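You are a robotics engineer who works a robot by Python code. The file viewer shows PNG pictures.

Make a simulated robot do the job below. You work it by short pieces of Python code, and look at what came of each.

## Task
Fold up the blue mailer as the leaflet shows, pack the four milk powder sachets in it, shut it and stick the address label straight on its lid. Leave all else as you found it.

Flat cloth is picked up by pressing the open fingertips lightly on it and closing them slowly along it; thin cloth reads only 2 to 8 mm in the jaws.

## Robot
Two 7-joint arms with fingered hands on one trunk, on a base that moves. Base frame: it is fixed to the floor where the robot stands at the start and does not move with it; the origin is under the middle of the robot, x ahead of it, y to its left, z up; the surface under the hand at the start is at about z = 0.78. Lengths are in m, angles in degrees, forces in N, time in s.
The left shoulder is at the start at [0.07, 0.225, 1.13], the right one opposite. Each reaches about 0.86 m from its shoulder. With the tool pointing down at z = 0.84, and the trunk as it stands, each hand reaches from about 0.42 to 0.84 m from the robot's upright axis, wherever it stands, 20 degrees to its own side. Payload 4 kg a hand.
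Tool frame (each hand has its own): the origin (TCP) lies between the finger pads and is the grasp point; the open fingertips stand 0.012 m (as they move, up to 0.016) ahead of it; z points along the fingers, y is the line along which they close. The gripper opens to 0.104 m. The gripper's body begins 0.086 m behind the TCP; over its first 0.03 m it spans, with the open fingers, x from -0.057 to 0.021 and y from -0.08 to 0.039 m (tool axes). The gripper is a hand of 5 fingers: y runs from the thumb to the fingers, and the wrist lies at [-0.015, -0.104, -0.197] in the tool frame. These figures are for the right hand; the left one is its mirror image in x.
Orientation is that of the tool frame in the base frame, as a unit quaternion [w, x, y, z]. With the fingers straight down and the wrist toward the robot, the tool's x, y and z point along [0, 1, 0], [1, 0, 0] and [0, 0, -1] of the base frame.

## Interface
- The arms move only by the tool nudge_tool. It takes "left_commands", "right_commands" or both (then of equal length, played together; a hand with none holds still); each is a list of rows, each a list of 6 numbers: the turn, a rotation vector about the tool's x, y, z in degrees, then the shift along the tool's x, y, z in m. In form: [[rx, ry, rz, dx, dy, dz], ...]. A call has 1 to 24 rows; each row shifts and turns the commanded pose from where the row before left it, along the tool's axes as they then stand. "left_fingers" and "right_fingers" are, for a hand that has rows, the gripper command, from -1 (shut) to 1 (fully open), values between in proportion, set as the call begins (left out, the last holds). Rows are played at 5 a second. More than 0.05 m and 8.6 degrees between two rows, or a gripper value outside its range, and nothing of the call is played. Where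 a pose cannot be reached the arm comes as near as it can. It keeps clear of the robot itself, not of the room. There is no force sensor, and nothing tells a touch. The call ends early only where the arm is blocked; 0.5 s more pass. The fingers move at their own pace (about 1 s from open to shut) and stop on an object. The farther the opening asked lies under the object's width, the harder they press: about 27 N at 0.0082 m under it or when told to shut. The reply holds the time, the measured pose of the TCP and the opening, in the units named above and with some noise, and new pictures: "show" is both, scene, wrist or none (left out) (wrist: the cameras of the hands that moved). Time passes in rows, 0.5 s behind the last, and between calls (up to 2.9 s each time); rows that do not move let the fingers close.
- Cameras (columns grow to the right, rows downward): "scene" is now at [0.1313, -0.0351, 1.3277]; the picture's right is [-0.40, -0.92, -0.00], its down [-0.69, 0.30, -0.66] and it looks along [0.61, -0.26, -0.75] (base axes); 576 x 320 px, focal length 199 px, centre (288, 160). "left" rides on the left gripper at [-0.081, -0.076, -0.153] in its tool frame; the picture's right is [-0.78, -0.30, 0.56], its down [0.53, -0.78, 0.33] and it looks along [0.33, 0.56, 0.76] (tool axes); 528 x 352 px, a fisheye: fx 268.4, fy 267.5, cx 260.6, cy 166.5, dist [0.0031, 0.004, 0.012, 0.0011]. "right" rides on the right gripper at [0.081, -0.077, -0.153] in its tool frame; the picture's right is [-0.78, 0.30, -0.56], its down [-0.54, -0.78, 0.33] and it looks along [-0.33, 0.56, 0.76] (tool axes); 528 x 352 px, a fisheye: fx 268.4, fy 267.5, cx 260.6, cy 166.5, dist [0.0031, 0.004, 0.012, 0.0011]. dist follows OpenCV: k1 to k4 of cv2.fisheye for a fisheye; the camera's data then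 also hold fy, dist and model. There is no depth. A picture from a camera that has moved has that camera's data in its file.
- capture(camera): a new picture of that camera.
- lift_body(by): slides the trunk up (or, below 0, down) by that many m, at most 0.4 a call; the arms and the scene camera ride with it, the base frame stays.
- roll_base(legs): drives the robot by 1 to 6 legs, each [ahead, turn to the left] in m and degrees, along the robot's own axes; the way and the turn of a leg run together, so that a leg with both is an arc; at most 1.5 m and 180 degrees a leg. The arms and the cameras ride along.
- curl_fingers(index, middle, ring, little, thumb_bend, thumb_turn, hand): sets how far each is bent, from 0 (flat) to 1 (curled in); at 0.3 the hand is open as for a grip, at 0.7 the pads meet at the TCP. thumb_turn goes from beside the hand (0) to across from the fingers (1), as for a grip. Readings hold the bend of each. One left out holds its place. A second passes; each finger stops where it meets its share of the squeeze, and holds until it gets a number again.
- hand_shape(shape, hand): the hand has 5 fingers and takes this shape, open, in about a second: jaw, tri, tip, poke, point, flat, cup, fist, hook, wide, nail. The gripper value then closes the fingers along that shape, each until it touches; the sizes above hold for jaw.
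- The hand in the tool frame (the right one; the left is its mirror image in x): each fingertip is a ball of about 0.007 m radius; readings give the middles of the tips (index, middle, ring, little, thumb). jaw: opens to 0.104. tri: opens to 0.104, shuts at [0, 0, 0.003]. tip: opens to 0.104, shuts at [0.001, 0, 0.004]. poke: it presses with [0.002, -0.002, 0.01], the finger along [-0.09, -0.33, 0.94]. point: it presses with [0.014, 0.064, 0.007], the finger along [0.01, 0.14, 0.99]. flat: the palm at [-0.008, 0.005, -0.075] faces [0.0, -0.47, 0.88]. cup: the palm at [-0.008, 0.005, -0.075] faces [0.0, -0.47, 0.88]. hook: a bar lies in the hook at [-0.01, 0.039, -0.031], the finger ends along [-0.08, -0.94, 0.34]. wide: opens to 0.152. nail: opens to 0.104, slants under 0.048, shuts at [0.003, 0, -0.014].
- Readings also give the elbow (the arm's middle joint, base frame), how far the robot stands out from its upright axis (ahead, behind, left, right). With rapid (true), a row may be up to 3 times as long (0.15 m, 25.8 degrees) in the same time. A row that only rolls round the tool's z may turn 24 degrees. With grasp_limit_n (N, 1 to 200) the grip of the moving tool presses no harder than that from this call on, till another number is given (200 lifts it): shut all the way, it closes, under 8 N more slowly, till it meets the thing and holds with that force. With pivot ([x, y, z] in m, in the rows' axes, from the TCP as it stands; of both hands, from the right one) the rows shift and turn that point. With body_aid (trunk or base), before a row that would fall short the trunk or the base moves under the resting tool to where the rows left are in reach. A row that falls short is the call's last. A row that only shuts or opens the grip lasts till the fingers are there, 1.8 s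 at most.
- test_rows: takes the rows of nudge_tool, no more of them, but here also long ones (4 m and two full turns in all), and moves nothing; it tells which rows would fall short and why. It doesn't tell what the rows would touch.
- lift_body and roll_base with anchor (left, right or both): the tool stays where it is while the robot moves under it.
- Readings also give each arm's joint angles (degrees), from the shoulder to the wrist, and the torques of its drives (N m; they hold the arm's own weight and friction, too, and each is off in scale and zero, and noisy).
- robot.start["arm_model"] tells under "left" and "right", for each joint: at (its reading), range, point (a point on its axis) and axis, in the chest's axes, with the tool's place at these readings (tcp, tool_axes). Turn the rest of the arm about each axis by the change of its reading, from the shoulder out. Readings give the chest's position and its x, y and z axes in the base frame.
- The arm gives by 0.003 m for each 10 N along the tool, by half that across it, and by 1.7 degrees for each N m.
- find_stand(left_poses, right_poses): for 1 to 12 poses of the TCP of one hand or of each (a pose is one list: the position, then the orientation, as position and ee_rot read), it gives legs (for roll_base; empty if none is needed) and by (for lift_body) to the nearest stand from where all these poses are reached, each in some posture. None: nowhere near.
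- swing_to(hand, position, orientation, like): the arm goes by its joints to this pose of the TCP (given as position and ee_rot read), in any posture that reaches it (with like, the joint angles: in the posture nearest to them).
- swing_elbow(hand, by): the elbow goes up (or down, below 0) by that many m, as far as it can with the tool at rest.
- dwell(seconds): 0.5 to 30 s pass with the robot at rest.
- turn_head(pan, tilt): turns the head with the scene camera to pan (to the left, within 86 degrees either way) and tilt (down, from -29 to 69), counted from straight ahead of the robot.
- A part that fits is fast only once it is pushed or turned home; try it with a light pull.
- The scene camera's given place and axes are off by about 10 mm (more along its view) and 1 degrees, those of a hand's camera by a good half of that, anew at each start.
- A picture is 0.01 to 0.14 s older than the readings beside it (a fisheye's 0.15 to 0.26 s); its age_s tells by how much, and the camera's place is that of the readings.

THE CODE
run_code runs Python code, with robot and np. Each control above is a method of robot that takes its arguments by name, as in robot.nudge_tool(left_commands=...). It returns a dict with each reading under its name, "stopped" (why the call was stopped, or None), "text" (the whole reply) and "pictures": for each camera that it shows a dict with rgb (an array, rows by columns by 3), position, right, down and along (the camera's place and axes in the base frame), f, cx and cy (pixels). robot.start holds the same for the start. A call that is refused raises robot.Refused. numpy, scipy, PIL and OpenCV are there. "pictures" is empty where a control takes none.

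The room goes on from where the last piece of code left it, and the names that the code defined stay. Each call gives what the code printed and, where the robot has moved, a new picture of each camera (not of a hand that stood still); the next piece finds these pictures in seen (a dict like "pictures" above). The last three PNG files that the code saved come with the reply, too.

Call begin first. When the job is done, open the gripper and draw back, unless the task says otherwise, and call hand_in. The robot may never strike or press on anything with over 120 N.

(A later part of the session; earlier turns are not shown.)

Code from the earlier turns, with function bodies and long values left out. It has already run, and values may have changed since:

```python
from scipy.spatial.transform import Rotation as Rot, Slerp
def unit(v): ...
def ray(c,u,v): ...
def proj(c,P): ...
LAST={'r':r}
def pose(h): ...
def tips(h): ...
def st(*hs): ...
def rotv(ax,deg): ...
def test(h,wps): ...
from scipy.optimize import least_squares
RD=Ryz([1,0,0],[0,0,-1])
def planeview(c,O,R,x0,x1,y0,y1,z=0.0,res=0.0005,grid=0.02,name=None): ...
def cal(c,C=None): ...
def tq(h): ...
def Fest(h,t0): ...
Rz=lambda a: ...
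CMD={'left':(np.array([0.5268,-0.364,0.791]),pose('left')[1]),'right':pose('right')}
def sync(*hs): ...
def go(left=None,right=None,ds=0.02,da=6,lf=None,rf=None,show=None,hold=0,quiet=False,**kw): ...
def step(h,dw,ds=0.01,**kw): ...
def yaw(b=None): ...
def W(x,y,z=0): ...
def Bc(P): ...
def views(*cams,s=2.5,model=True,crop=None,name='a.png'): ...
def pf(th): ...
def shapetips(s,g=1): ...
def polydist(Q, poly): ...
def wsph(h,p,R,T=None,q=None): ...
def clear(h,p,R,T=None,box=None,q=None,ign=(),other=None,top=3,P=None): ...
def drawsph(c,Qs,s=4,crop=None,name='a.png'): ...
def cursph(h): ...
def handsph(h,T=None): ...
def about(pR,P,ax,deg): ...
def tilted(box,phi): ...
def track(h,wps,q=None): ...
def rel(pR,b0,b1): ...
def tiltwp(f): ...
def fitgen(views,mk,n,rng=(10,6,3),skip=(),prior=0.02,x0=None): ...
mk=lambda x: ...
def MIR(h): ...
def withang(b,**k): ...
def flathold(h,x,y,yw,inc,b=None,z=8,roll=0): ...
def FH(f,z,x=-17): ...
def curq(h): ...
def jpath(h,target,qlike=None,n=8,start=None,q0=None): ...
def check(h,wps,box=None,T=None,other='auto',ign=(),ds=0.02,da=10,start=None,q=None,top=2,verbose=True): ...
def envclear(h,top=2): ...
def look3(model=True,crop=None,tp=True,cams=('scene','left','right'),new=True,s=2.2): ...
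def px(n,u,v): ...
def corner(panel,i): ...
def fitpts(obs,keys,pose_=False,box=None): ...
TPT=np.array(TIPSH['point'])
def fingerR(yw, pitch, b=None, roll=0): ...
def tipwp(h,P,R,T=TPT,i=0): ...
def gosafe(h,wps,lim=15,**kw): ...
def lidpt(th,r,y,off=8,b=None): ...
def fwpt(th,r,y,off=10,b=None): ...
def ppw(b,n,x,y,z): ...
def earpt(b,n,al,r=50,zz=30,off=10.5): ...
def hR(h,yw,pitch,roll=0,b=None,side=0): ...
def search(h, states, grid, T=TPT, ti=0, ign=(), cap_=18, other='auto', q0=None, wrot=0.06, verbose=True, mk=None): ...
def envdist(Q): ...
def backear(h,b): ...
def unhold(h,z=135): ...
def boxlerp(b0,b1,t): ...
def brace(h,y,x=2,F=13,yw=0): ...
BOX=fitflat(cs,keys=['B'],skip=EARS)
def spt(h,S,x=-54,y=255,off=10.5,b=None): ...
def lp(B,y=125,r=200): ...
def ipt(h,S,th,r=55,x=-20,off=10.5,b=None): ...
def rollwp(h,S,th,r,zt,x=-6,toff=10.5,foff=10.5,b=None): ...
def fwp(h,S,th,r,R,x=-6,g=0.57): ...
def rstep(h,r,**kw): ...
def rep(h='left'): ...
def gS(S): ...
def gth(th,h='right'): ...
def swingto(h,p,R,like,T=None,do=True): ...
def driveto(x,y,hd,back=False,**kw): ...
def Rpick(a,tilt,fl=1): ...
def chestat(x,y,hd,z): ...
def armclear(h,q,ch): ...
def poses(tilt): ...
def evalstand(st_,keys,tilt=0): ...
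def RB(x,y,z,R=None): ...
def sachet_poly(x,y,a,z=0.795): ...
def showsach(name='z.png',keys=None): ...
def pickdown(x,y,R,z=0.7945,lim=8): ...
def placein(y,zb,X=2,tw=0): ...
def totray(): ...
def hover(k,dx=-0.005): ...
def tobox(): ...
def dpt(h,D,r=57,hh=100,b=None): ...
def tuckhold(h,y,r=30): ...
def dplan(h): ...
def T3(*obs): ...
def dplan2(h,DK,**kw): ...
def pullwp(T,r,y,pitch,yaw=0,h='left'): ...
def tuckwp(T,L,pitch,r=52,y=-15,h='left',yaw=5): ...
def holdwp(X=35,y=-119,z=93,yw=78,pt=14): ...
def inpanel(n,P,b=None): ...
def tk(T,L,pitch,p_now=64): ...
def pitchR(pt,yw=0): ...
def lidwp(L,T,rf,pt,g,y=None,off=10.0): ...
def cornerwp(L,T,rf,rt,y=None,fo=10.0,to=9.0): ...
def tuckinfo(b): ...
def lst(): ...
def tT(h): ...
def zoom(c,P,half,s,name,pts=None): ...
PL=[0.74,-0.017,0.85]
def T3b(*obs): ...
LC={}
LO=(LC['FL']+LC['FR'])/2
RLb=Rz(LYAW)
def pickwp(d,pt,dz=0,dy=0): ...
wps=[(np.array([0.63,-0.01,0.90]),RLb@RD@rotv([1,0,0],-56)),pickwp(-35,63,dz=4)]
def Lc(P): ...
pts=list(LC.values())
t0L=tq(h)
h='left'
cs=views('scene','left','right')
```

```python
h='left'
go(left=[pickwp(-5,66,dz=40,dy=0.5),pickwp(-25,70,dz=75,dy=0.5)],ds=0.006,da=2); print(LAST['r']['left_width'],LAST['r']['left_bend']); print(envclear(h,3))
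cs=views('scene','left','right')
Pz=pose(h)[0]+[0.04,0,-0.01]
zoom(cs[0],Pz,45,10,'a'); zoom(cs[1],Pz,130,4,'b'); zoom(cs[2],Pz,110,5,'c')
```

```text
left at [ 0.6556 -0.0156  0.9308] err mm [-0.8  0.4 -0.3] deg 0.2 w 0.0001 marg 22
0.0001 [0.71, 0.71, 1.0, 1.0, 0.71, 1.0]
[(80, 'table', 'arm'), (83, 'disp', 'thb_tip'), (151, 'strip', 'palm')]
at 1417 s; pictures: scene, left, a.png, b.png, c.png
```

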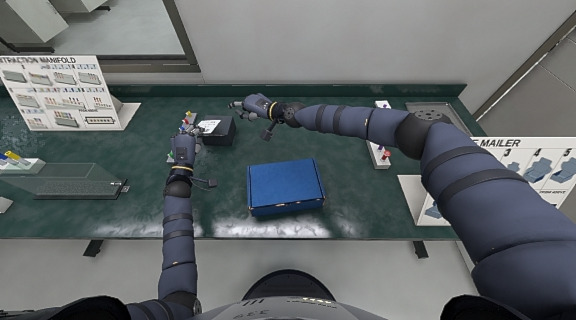

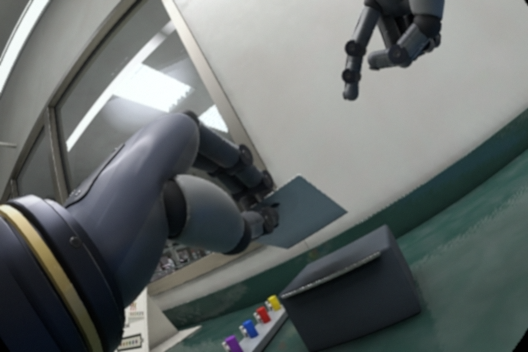

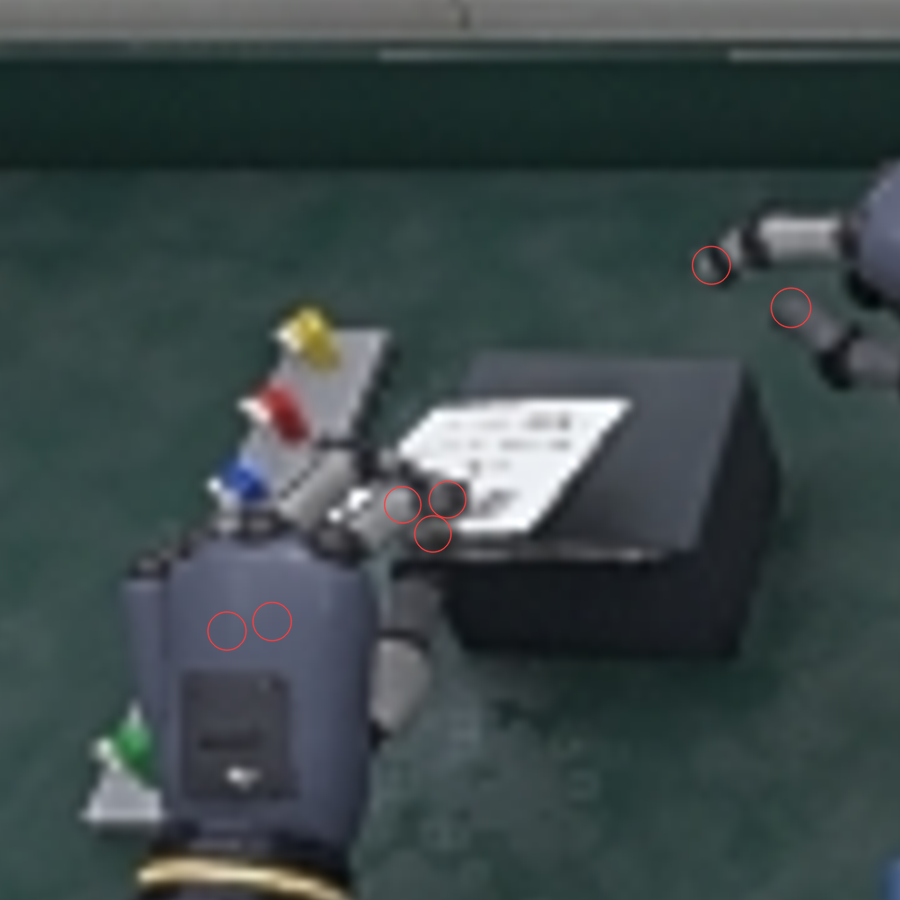

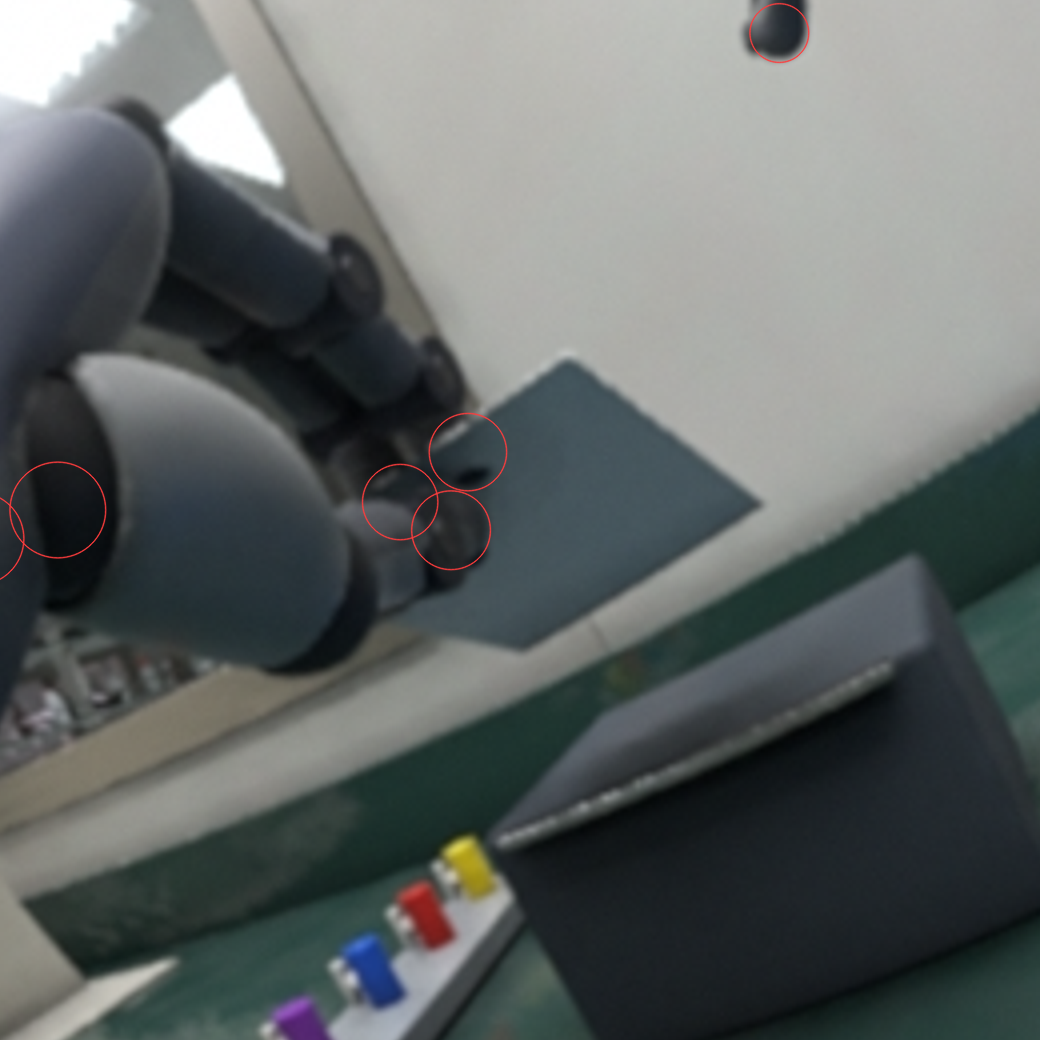

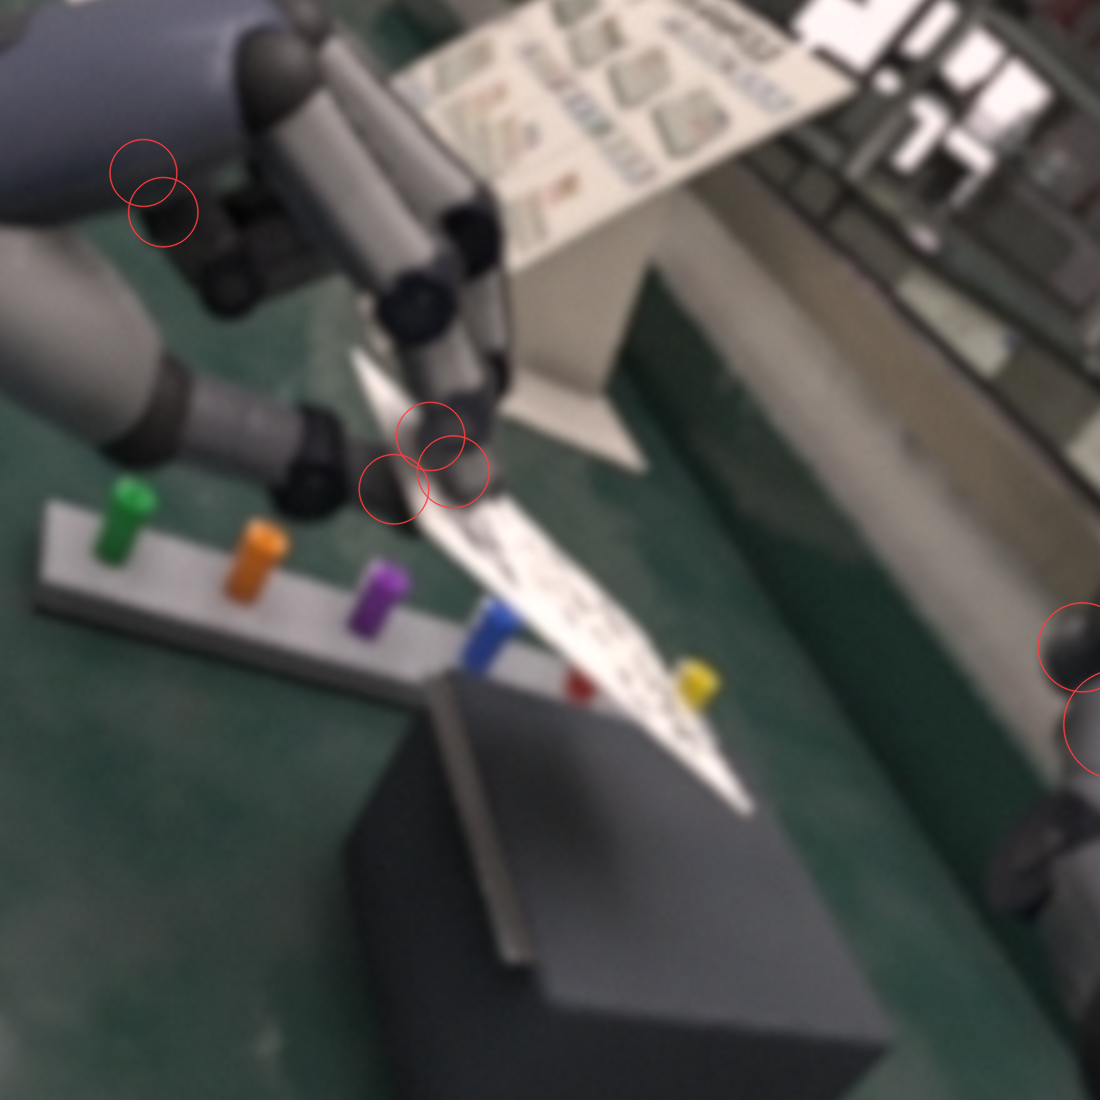

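```python
LW,LL=78.0,115.0
def labcorners(p,R): return {k:p+R@np.array(v)/1000 for k,v in dict(FL=(0,LW/2,0),FR=(0,-LW/2,0),BR=(LL,-LW/2,0),BL=(LL,LW/2,0)).items()}
def fitlab(obs,p0,R0):
    def un(x): return p0+x[:3]/1000, rotv(unit(x[3:]) if np.linalg.norm(x[3:])>1e-9 else [1,0,0],np.linalg.norm(x[3:]))@R0
    def f(x):
        C_=labcorners(*un(x)); e=[]
        for n,u,v,k in obs:
            c,uu,vv=px(n,u,v); e+=list(proj(c,C_[k])-[uu,vv])
        return np.r_[e,x*0.002]
    s=least_squares(f,np.full(6,0.01),loss='soft_l1'); print('res',s.fun[:2*len(obs)].round(1)); return un(s.x)
obs=[('a',632,398,'BR'),('a',530,535,'FR'),('a',432,405,'BL'),('b',569,356,'FR'),('b',765,504,'BR'),('b',524,651,'BL'),('c',351,346,'FL'),('c',752,815,'BR'),('c',421,524,'FR')]
lp,lR=fitlab(obs,pose('left')[0]-[0.012,0,-0.005],RLb@rotv([0,1,0],22))
p,R=pose('left'); LT=(R.T@(lp-p),R.T@lR); print(LT[0].round(4)); print(LT[1].round(3)); print('world ypr',Rot.from_matrix(lR).as_euler('ZYX',degrees=True).round(1))
print({k:v.round(4) for k,v in labcorners(lp,lR).items()})
print('tips in label frame',((tips('left')-lp)@lR*1000).round(1)[[0,1,4]])
```

```text
res [-1.  -0.3 -1.3 -0.9 -0.5 -0.2  0.9  0.3  0.8 -0.1 -0.3  0.8 -0.  -0.7  1.4  0.3 -0.4 -0.8]
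[ 0.002   0.0007 -0.0104]
[[ 0.012  0.998  0.06 ]
 [-0.014 -0.06   0.998]
 [ 1.    -0.012  0.013]]
world ypr [-2.9 20.9 -3.3]
{'FL': array([0.6474, 0.0259, 0.9329]), 'FR': array([ 0.6451, -0.052 ,  0.9371]), 'BR': array([ 0.7524, -0.0573,  0.8961]), 'BL': array([0.7547, 0.0205, 0.8919])}
tips in label frame [[ 13.7 -10.3   4.6]
 [ 13.1   5.8   3.5]
 [ 12.3  -2.   -7.6]]
at 1417 s; pictures: none, as the robot has not moved
```

```python
ZL=82.0
def labwp(X,Y,zfar,slope,roll=0,yw=0):
    lR=BOX['R']@Rz(yw)@rotv([0,1,0],slope)@rotv([1,0,0],roll); far=W(X+LL/2,Y,ZL+zfar); lp=far-lR[:,0]*LL/1000
    R=lR@LT[1].T; return (lp-R@LT[0],R)
h='right'
wr=[(np.array([0.66,-0.26,0.97]),Rz(62)@RD@rotv([1,0,0],-25)),tipwp(h,W(75,-110,185),hR(h,66,14))]
check(h,wr,box=BOX,T=TPT,top=3); print(test(h,wr).split('\n')[0])
h='left'; TL_=tT(h)/1000*MIR(h)
wl=[(np.array([0.56,-0.08,0.97]),Rz(0)@RD@rotv([1,0,0],-72)),labwp(-2,60,65,16),labwp(-2,-19,55,14),labwp(-2,-19,30,12.5),labwp(-2,-19,0,12)]
check(h,wl,box=BOX,T=TL_,top=3,other=None); print(test(h,wl).split('\n')[0])
```

```text
0 [(113.2, 'other', 'idx_tip'), (132.3, 'L', 'thb_p'), (133.4, 'B', 'thb_p')] marg 30  [  90.   22. -117.   80.   -9.    6.  102.]
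1 [(81.1, 'leaflet', 'arm'), (90.6, 'Mr', 'idx_tip'), (93.5, 'Ir', 'idx_tip')] marg 27  [ 79.  53. -98.  92. -52.  37. 118.]
every row is in reach
0 [(56.0, 'Ml', 'cam'), (56.8, 'Sl', 'cam'), (61.9, 'Il', 'cam')] marg 20  [-18.  -3.   6. 111. -21.  16.  21.]
1 [(54.7, 'Sl', 'cam'), (54.9, 'Ml', 'cam'), (57.6, 'L', 'thb_p')] marg 16  [-25.   6. -39. 110.  46.  50. -69.]
2 [(46.0, 'F', 'thb_p'), (47.7, 'L', 'thb_d'), (48.8, 'T', 'thb_p')] marg 27  [-10.   4. -56.  96.  56.  65. -78.]
3 [(19.8, 'F', 'thb_p'), (20.5, 'L', 'thb_d'), (22.3, 'T', 'thb_d')] marg 27  [ -8.   4. -57.  89.  55.  71. -74.]
4 [(-8.5, 'L', 'thb_d'), (-6.9, 'T', 'thb_d'), (-5.7, 'F', 'thb_d')] marg 26  [ -6.   3. -58.  81.  53.  75. -68.]
every row is in reach
at 1417 s; pictures: scene
```

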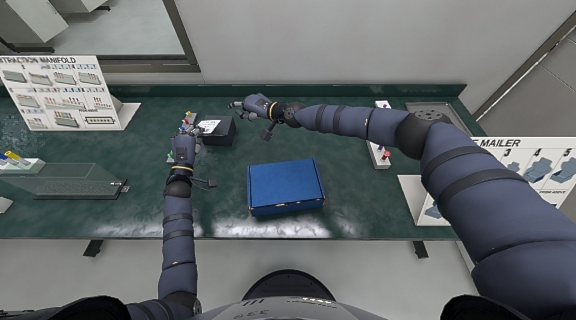

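```python
gosafe('right',wr,ds=0.02,da=5); st('right')
h='left'
gosafe(h,wl[:3],ds=0.018,da=4); st(h); sync(); print(LAST['r']['left_width'],LAST['r']['left_bend'])
def labnow():
    p,R=pose('left'); return p+R@LT[0],R@LT[1]
def shots(pts=None):
    cs=views('scene','left','right'); Pz=W(0,-10,95)
    zoom(cs[0],Pz,60,9,'a',pts); zoom(cs[1],Pz,150,3.6,'b',pts); zoom(cs[2],Pz,150,3.6,'c',pts); return cs
cs=shots()
```

```text
right [ 0.6581 -0.26    0.9689] err [-1.9  0.  -1.1] marg 36 [(158, 'leaflet', 'arm'), (180, 'disp', 'idx_tip'), (208, 'table', 'idx_tip')]
right [ 0.5795 -0.468   0.9531] err [ 0.4 -2.  -0.5] marg 46 [(81, 'leaflet', 'arm'), (181, 'table', 'idx_tip'), (197, 'rack', 'cuff')]
right p [ 0.5795 -0.468   0.9531] y [0.27 0.93 0.25] z [ 0.07  0.24 -0.97] w 0.0959 q [81.2, 53.1, -101.1, 92.4, -48.9, 36.0, 115.8] elb [0.3138, -0.7892, 1.2127]
left [ 0.5592 -0.0791  0.973 ] err [-0.8  0.9  3. ] marg 19 [(114, 'table', 'arm'), (183, 'disp', 'thb_tip'), (244, 'strip', 'mid_tip')]
left [ 0.4423 -0.2535  0.9599] err [2.  0.2 1.3] marg 34 [(126, 'table', 'cam'), (321, 'disp', 'mid_tip'), (376, 'leaflet', 'cam')]
left [ 0.4513 -0.3313  0.9466] err [1.2 0.8 1.6] marg 25 [(104, 'table', 'cam'), (297, 'leaflet', 'cam'), (342, 'rack', 'idx_tip')]
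left p [ 0.4513 -0.3313  0.9466] y [ 0.23 -0.02  0.97] z [ 0.97  0.12 -0.23] w 0.0001 q [-12.7, 1.6, -52.1, 96.0, 52.2, 62.6, -75.8] elb [0.0554, -0.0887, 0.9306]
0.0001 [0.7, 0.71, 1.0, 1.0, 0.69, 1.0]
at 1430 s; pictures: scene, right, left, a.png, b.png, c.png
```

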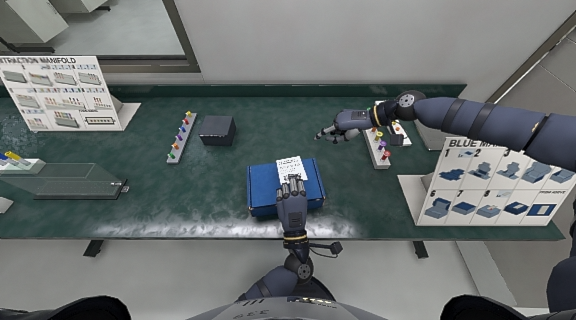

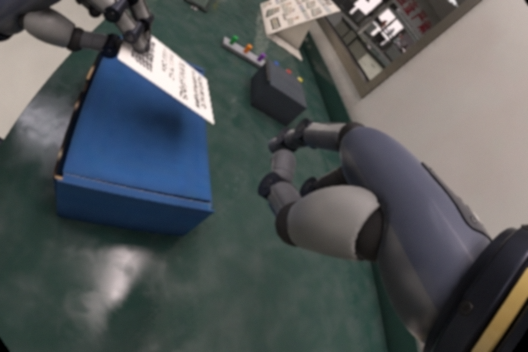

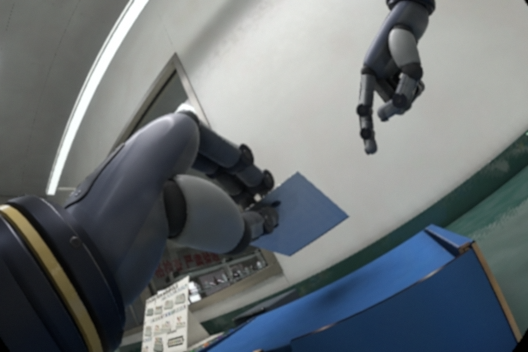

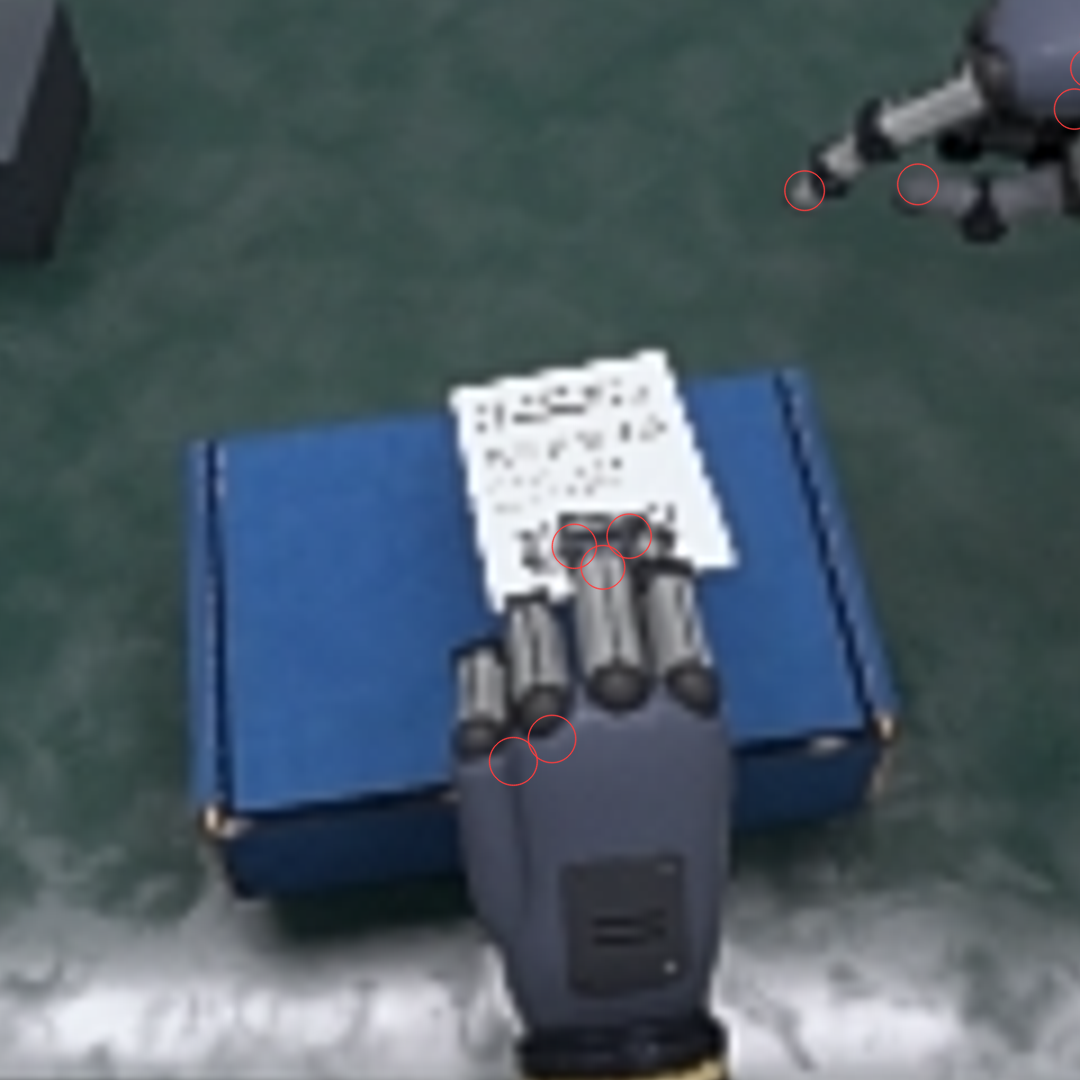

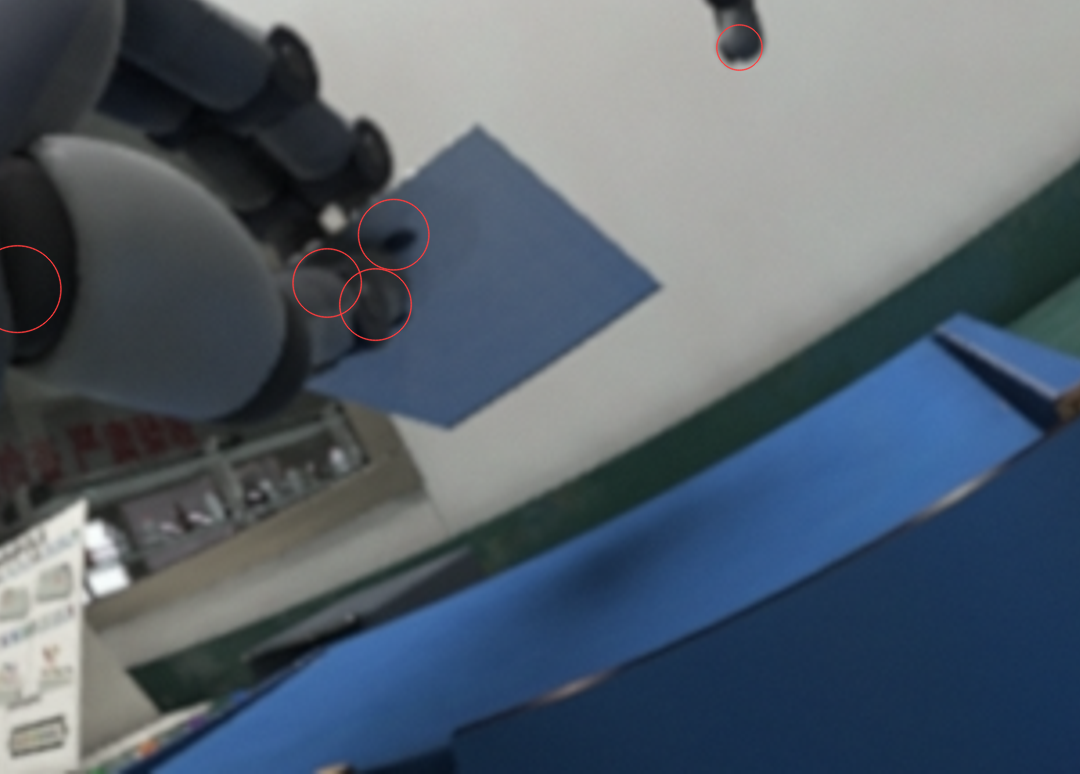

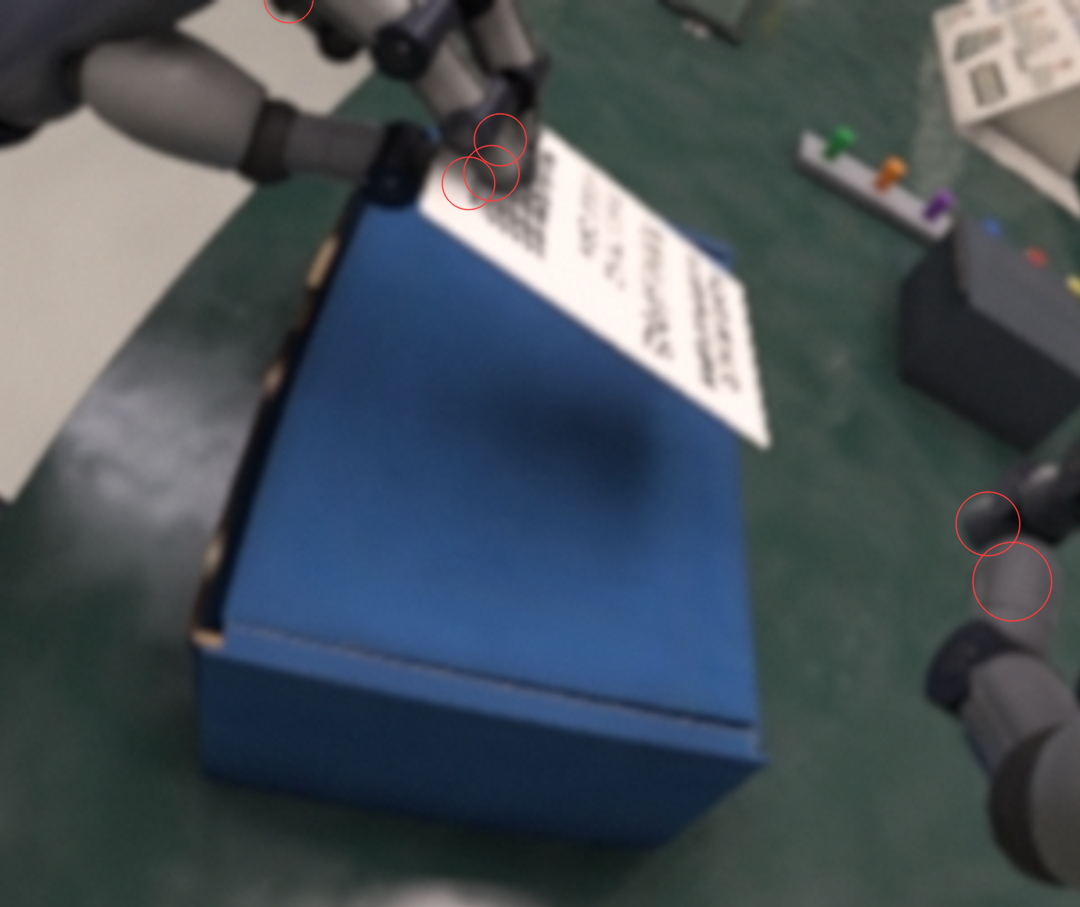

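```python
PL=W(0,0,85)
def onZ(n,u,v,zb):
    c,uu,vv=px(n,u,v); d=ray(c,uu,vv); o=np.array(c['position']); z=BOX['O'][2]+zb/1000; return o+d*(z-o[2])/d[2]
print('lid BR',Bc(T3b(('a',777,372),('b',931,338),('c',755,720))))
print('lid FR',Bc(T3b(('a',863,725),('b',1040,432))))
print('strip back outer',Bc(T3b(('a',802,368),('b',960,314),('c',768,762))))
for n,(u,v) in dict(BL=(222,443),BR=(777,372),FL=(236,808),FR=(863,725)).items(): print(n,Bc(onZ('a',u,v,81 if n[0]=='B' else 77)))
obs=[('a',447,392,'BL'),('a',663,349,'BR'),('a',739,566,'FR'),('a',495,612,'FL'),('b',478,125,'FR'),('b',663,286,'BR'),('b',450,429,'BL'),('c',418,208,'FR'),('c',769,448,'BR'),('c',741,280,'BL')]
lp,lR=fitlab(obs,*labnow())
print('fit  ',{k:Bc(v) for k,v in labcorners(lp,lR).items()},Rot.from_matrix(BOX['R'].T@lR).as_euler('ZYX',degrees=True).round(1))
print('model',{k:Bc(v) for k,v in labcorners(*labnow()).items()},Rot.from_matrix(BOX['R'].T@labnow()[1]).as_euler('ZYX',degrees=True).round(1))
planeview(cal(cs[0]),BOX['O'],BOX['R'],-0.11,0.11,-0.15,0.15,z=0.080,res=0.0003,name='d.png');
```

```text
[ 0.5816 -0.4058  0.8652] res [array([ 0.1, -0.5]), array([-0.7,  0.1]), array([-0.8,  1.3])]
lid BR [  74.1 -111.9   81.8]
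[ 0.429  -0.4234  0.8651] res [array([ 0.6, -0.1]), array([-0.3,  0.4])]
lid FR [ -79.5 -108.6   81.7]
[ 0.5861 -0.4168  0.8653] res [array([ 0.3, -1.2]), array([-0.1,  0.2]), array([-0.9,  0.1])]
strip back outer [  77.  -123.4   81.9]
BL [ 74.2 106.9  81. ]
BR [  72.6 -111.3   81. ]
FL [-73.2 110.   77. ]
FR [ -77.6 -107.9   77. ]
res [-0.3 -0.9 -0.7 -0.6 -0.9 -1.1 -1.2 -0.8  0.2 -0.3  1.3 -0.3 -1.   1.3 -1.4 -0.   0.2 -0.2  0.2  0.3]
fit   {'FL': array([-57.8,  19.1, 166.4]), 'FR': array([-55.5, -58.7, 170.8]), 'BR': array([ 54.1, -57.4, 136.1]), 'BL': array([ 51.8,  20.4, 131.7])} [ 0.7 17.6 -3.4]
model {'FL': array([-54.9,  20.7, 166. ]), 'FR': array([-54.7, -57.3, 166.7]), 'BR': array([ 56.9, -57.3, 138.9]), 'BL': array([ 56.7,  20.7, 138.2])} [-0.  14.  -0.5]
at 1430 s; pictures: d.png
```

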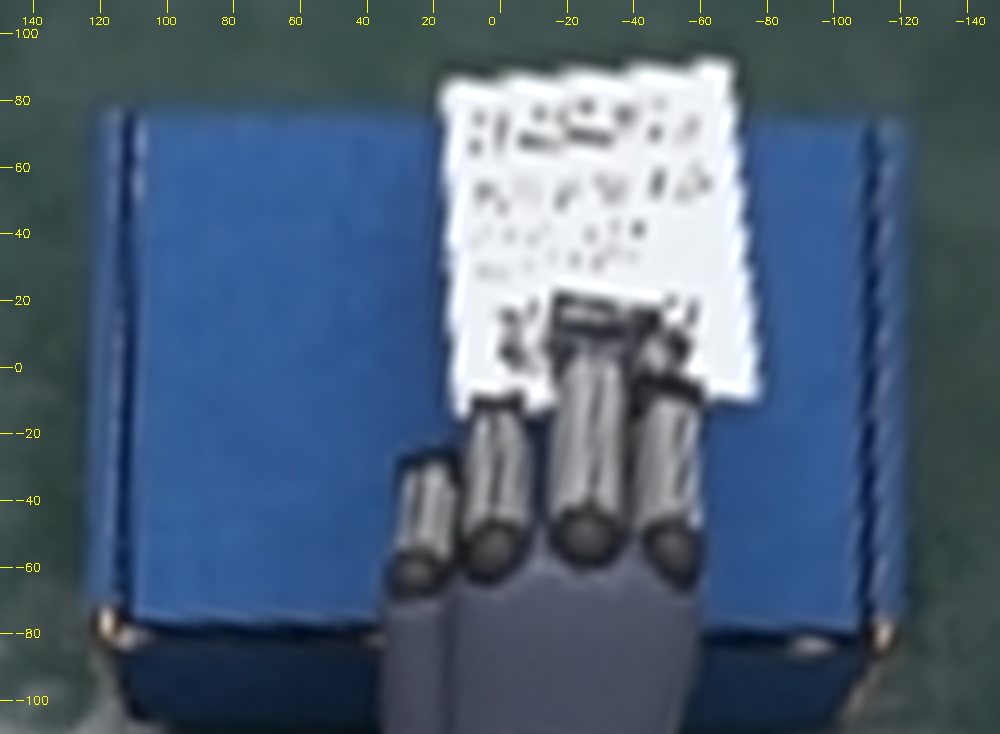

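```python
BOX['O']=W(-1.5,-0.6,0); BOX['R']=Rz(-1.0)@BOX['R']; BOX['ang'].update(B=90,L=91,T=90,F=89); print(BOX['O'],yaw(BOX))
p,R=pose('left'); LT=(R.T@(lp-p),R.T@lR); ZL=82.0
h='left'
go(left=[labwp(-1.5,-19,30,14),labwp(-1.5,-19,12,14)],ds=0.008,da=3); 
print(Bc(tips(h))[[0,1,4]])
go(right=[tipwp('right',W(70,-105,140),hR('right',66,14))],ds=0.015); print(envclear('right',2))
cs=shots()
```

```text
[ 0.4916 -0.3058  0.7834] 6.8
left at [ 0.4512 -0.3302  0.9006] err mm [0.5 0.2 0.1] deg 0.2 w 0.0001 marg 27
[[-39.6 -28.6 120.6]
 [-38.1 -12.4 120.6]
 [-42.4 -19.  110.1]]
right at [ 0.568  -0.4629  0.91  ] err mm [-1.3  1.   1.4] deg 0.3 w 0.0959 marg 45
[(60, 'leaflet', 'arm'), (138, 'table', 'idx_tip')]
at 1433 s; pictures: scene, right, left, a.png, b.png, c.png
```

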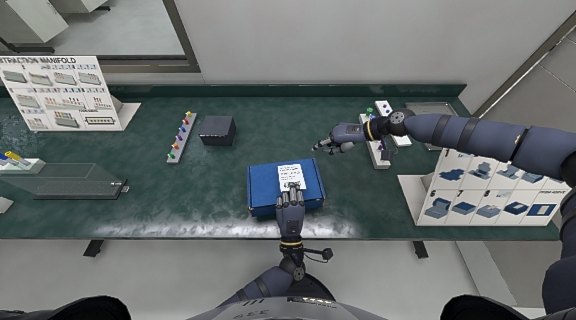

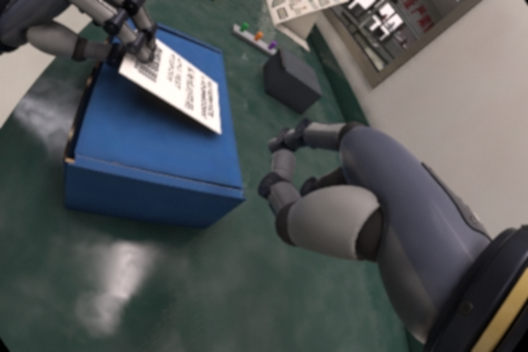

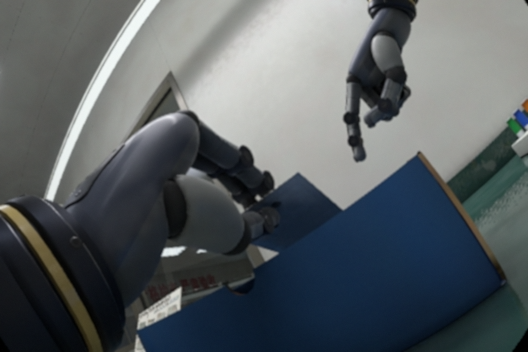

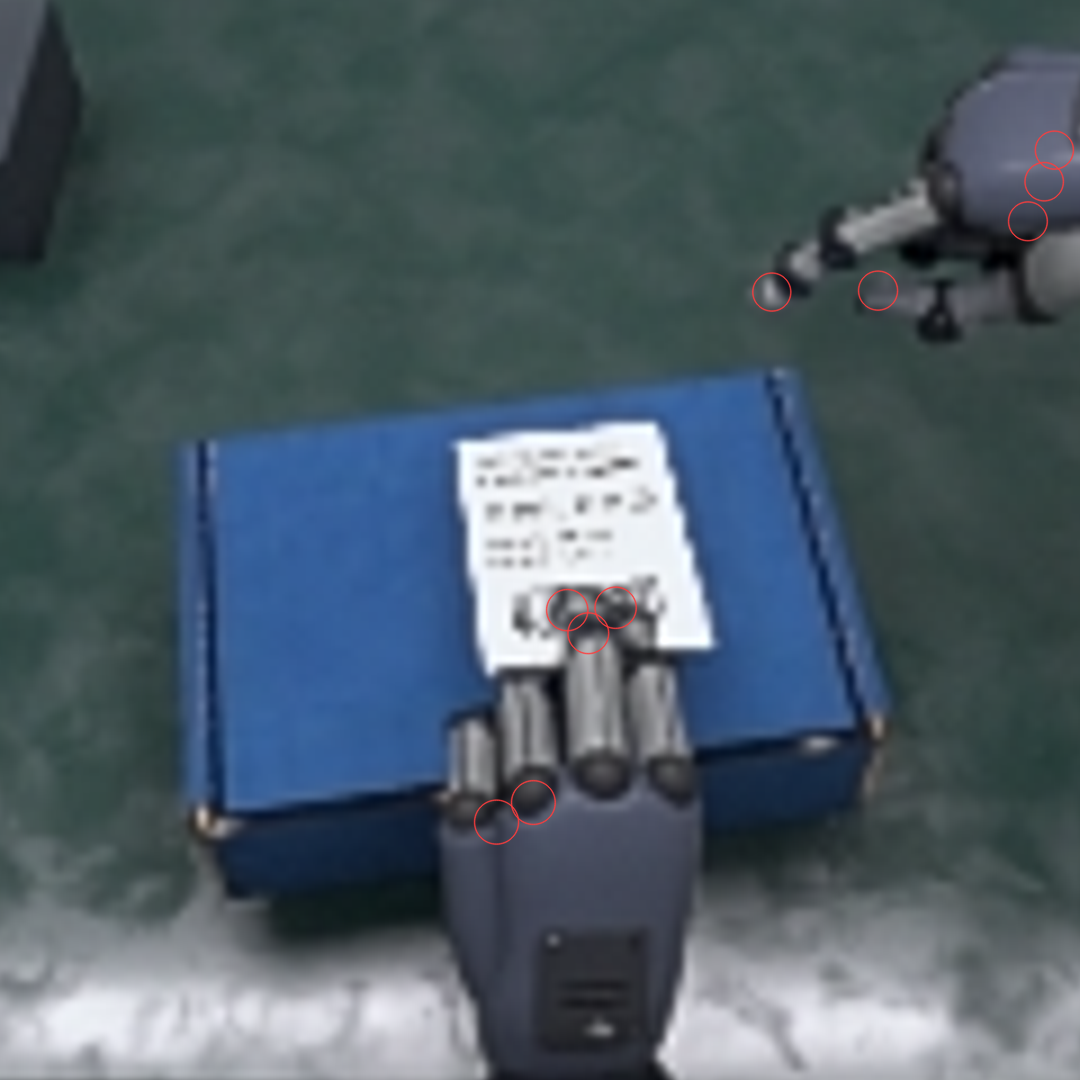

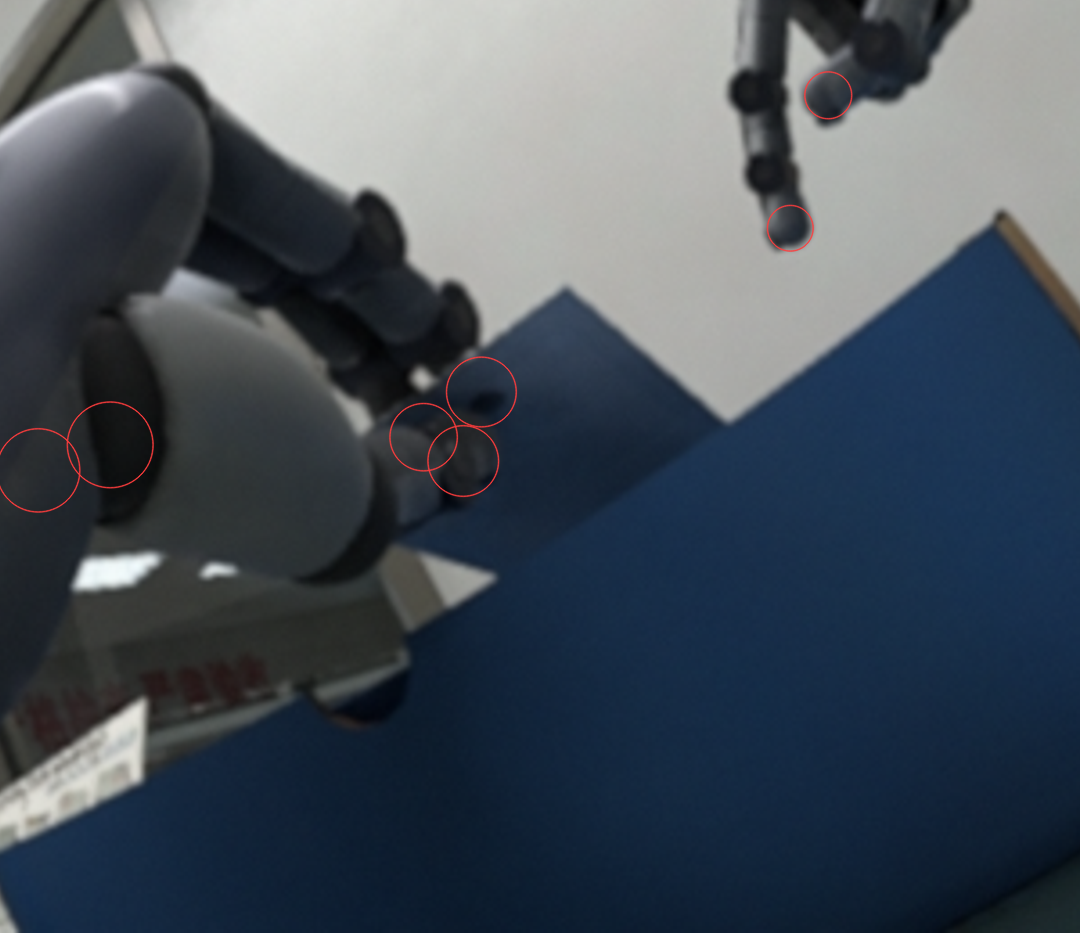

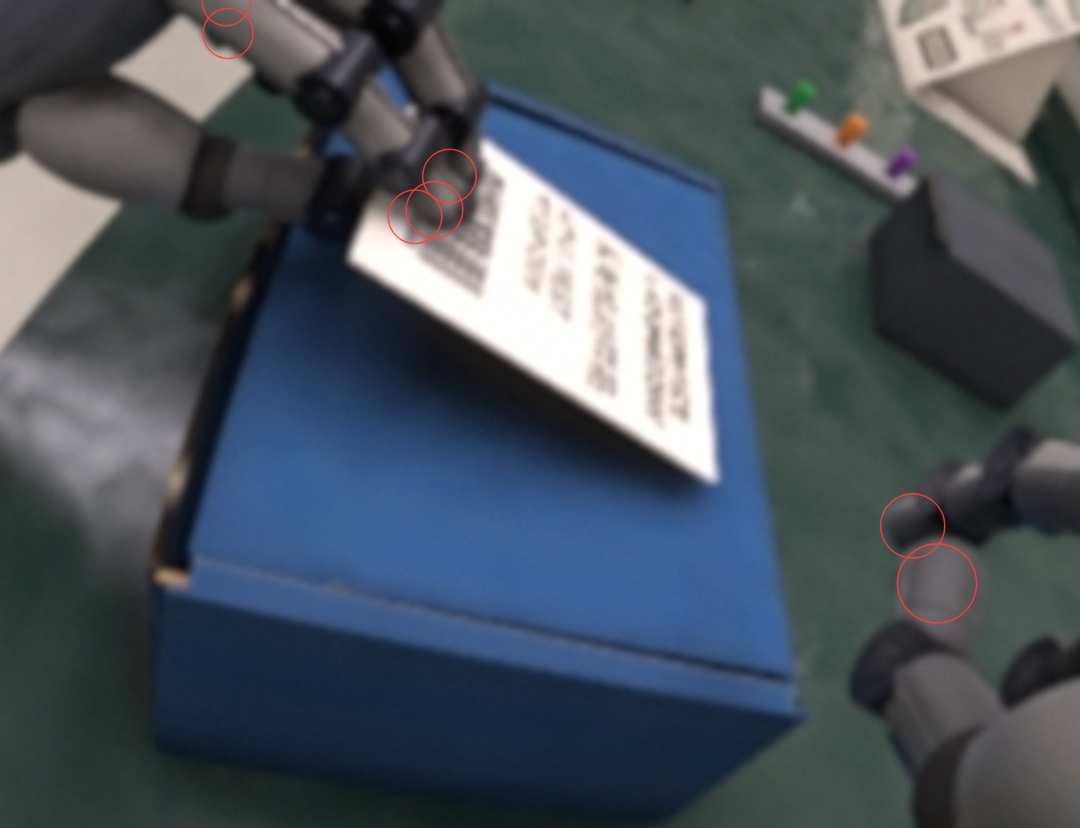

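```python
obs=[('a',455,439,'BL'),('a',658,421,'BR'),('a',717,645,'FR'),('a',487,676,'FL'),('b',567,287,'FR'),('c',347,261,'FR'),('c',718,484,'BR'),('c',704,302,'BL')]
lp,lR=fitlab(obs,*labnow())
print('fit  ',{k:Bc(v) for k,v in labcorners(lp,lR).items()},Rot.from_matrix(BOX['R'].T@lR).as_euler('ZYX',degrees=True).round(1))
print('model',{k:Bc(v) for k,v in labcorners(*labnow()).items()},Rot.from_matrix(BOX['R'].T@labnow()[1]).as_euler('ZYX',degrees=True).round(1))
print('lid BR',Bc(T3b(('a',768,373),('c',793,674))),'BL',Bc(T3b(('a',212,443),('c',720,193))))
print('lab BR',Bc(T3b(('a',658,421),('c',718,484))),'BL',Bc(T3b(('a',455,439),('c',704,302))),'FR',Bc(T3b(('a',717,645),('c',347,261),('b',567,287))))
print('thumb IP', Bc(T3b(('b',455,462),('c',330,215))))
planeview(cal(cs[2]),BOX['O'],BOX['R'],-0.11,0.11,-0.15,0.15,z=0.082,res=0.0003,name='d.png');
planeview(cal(cs[0]),BOX['O'],BOX['R'],-0.11,0.11,-0.15,0.15,z=0.082,res=0.0003,name='y.png');
```

```text
res [-0.7 -0.2 -0.6 -0.6 -0.8 -0.6 -1.2 -1.   0.1 -0.2 -0.8 -0.   0.3  0.3 -0.4  0. ]
fit   {'FL': array([-55.2,  20.2, 121.3]), 'FR': array([-56.1, -57.8, 121. ]), 'BR': array([ 55.1, -58.9,  91.6]), 'BL': array([56. , 19.1, 91.9])} [-0.6 14.8  0.2]
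model {'FL': array([-55. ,  20.3, 122.3]), 'FR': array([-55.3, -57.7, 122.2]), 'BR': array([ 56.2, -58.2,  94.2]), 'BL': array([56.5, 19.8, 94.2])} [-0.2 14.1  0. ]
[ 0.5797 -0.4049  0.8676] res [array([-0. , -0.5]), array([-0.4, -0. ])]
[ 0.5524 -0.1888  0.8678] res [array([-0. , -0.7]), array([-0.3, -0. ])]
lid BR [  75.7 -108.9   84.2] BL [ 74.3 109.   84.4]
[ 0.5515 -0.3596  0.8768] res [array([-0. , -0.5]), array([-0.4, -0. ])]
[ 0.5442 -0.2826  0.877 ] res [array([-0. , -0.3]), array([-0.2, -0. ])]
[ 0.4429 -0.3698  0.9044] res [array([-0.8, -0.7]), array([-0.7,  0.1]), array([ 0.2, -0.2])]
lab BR [ 53.1 -60.5  93.4] BL [55.  16.8 93.6] FR [-55.9 -57.8 121. ]
[ 0.4327 -0.3376  0.8888] res [array([-1.1, -0.3]), array([0.1, 1.2])]
thumb IP [-62.3 -24.6 105.4]
at 1433 s; pictures: d.png, y.png
```

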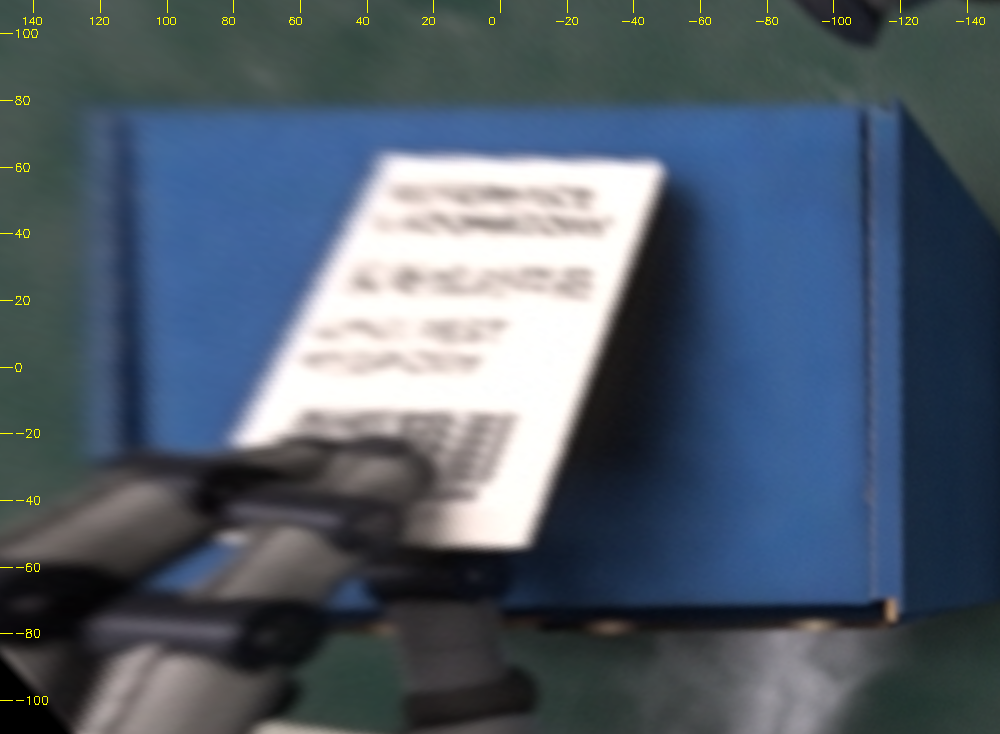

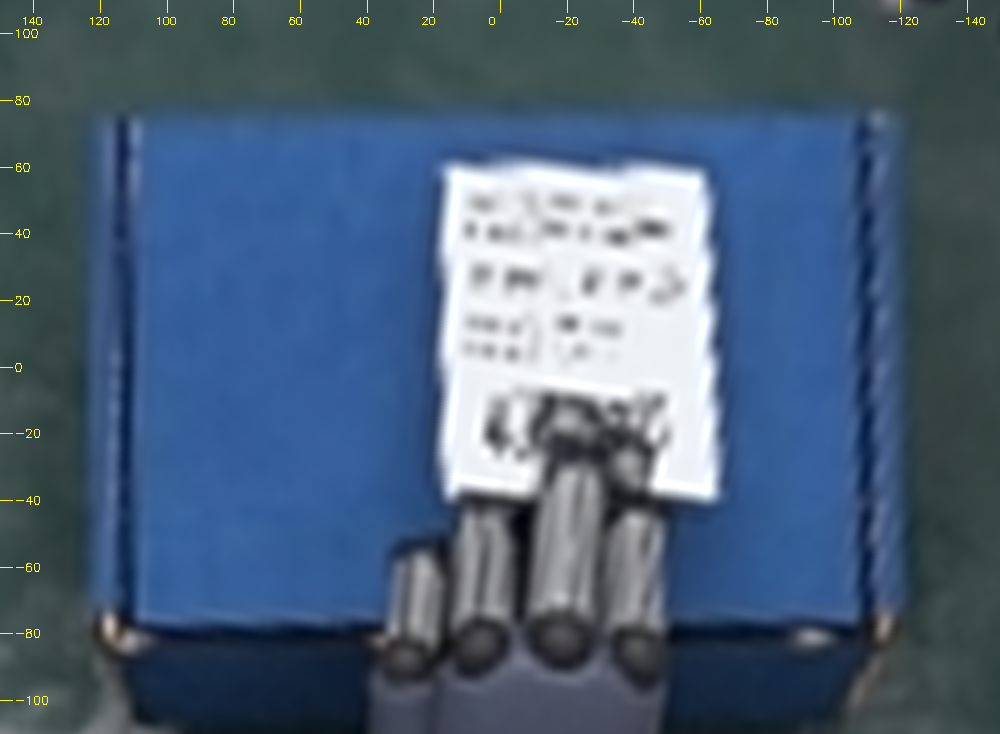

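```python
h='left'
w=about(CMD[h],lp,[0,0,1],1.3); w=(w[0]+BOX['R']@np.array([0.002,0,0]),w[1])
t0L=tq(h)
go(left=[(w[0]+[0,0,-0.004],w[1])],ds=0.003)
go(left=[(w[0]+[0,0,-0.009],w[1])],ds=0.002); print(Fest(h,t0L).round(1),Bc(tips(h))[[0,1,4]])
h='right'
wr=[tipwp(h,W(50,-40,125),hR(h,66,12)),tipwp(h,W(44,-19,103),hR(h,66,12))]
wv=check(h,wr,box=BOX,T=TPT,top=3)
if wv>8: go(right=wr,ds=0.012); print(Bc(tips(h))[0])
cs=shots()
```

```text
left at [ 0.4524 -0.33    0.8978] err mm [-0.3 -0.1  1.3] deg 0.3 w 0.0001 marg 26
left at [ 0.4514 -0.3291  0.8931] err mm [-1.3  0.8  1.6] deg 0.1 w 0.0001 marg 26
[-0.4 -0.6 -0.4] [[-38.1 -27.7 111.4]
 [-38.  -11.2 113. ]
 [-42.2 -18.2 102.6]]
0 [(33.9, 'L', 'idx_tip'), (43.8, 'B', 'idx_tip'), (47.8, 'Mr', 'idx_tip')] marg 36  [  76.   47. -105.   99.  -69.   24.  136.]
1 [(12.0, 'L', 'idx_tip'), (31.7, 'B', 'idx_tip'), (38.9, 'Mr', 'thb_p')] marg 32  [  74.   44. -106.   98.  -74.   20.  140.]
right at [ 0.5314 -0.3791  0.8744] err mm [-1.7  2.9  0.7] deg 0.2 w 0.0959 marg 29
[ 43.3 -15.6 104.2]
at 1437 s; pictures: scene, right, left, a.png, b.png, c.png
```

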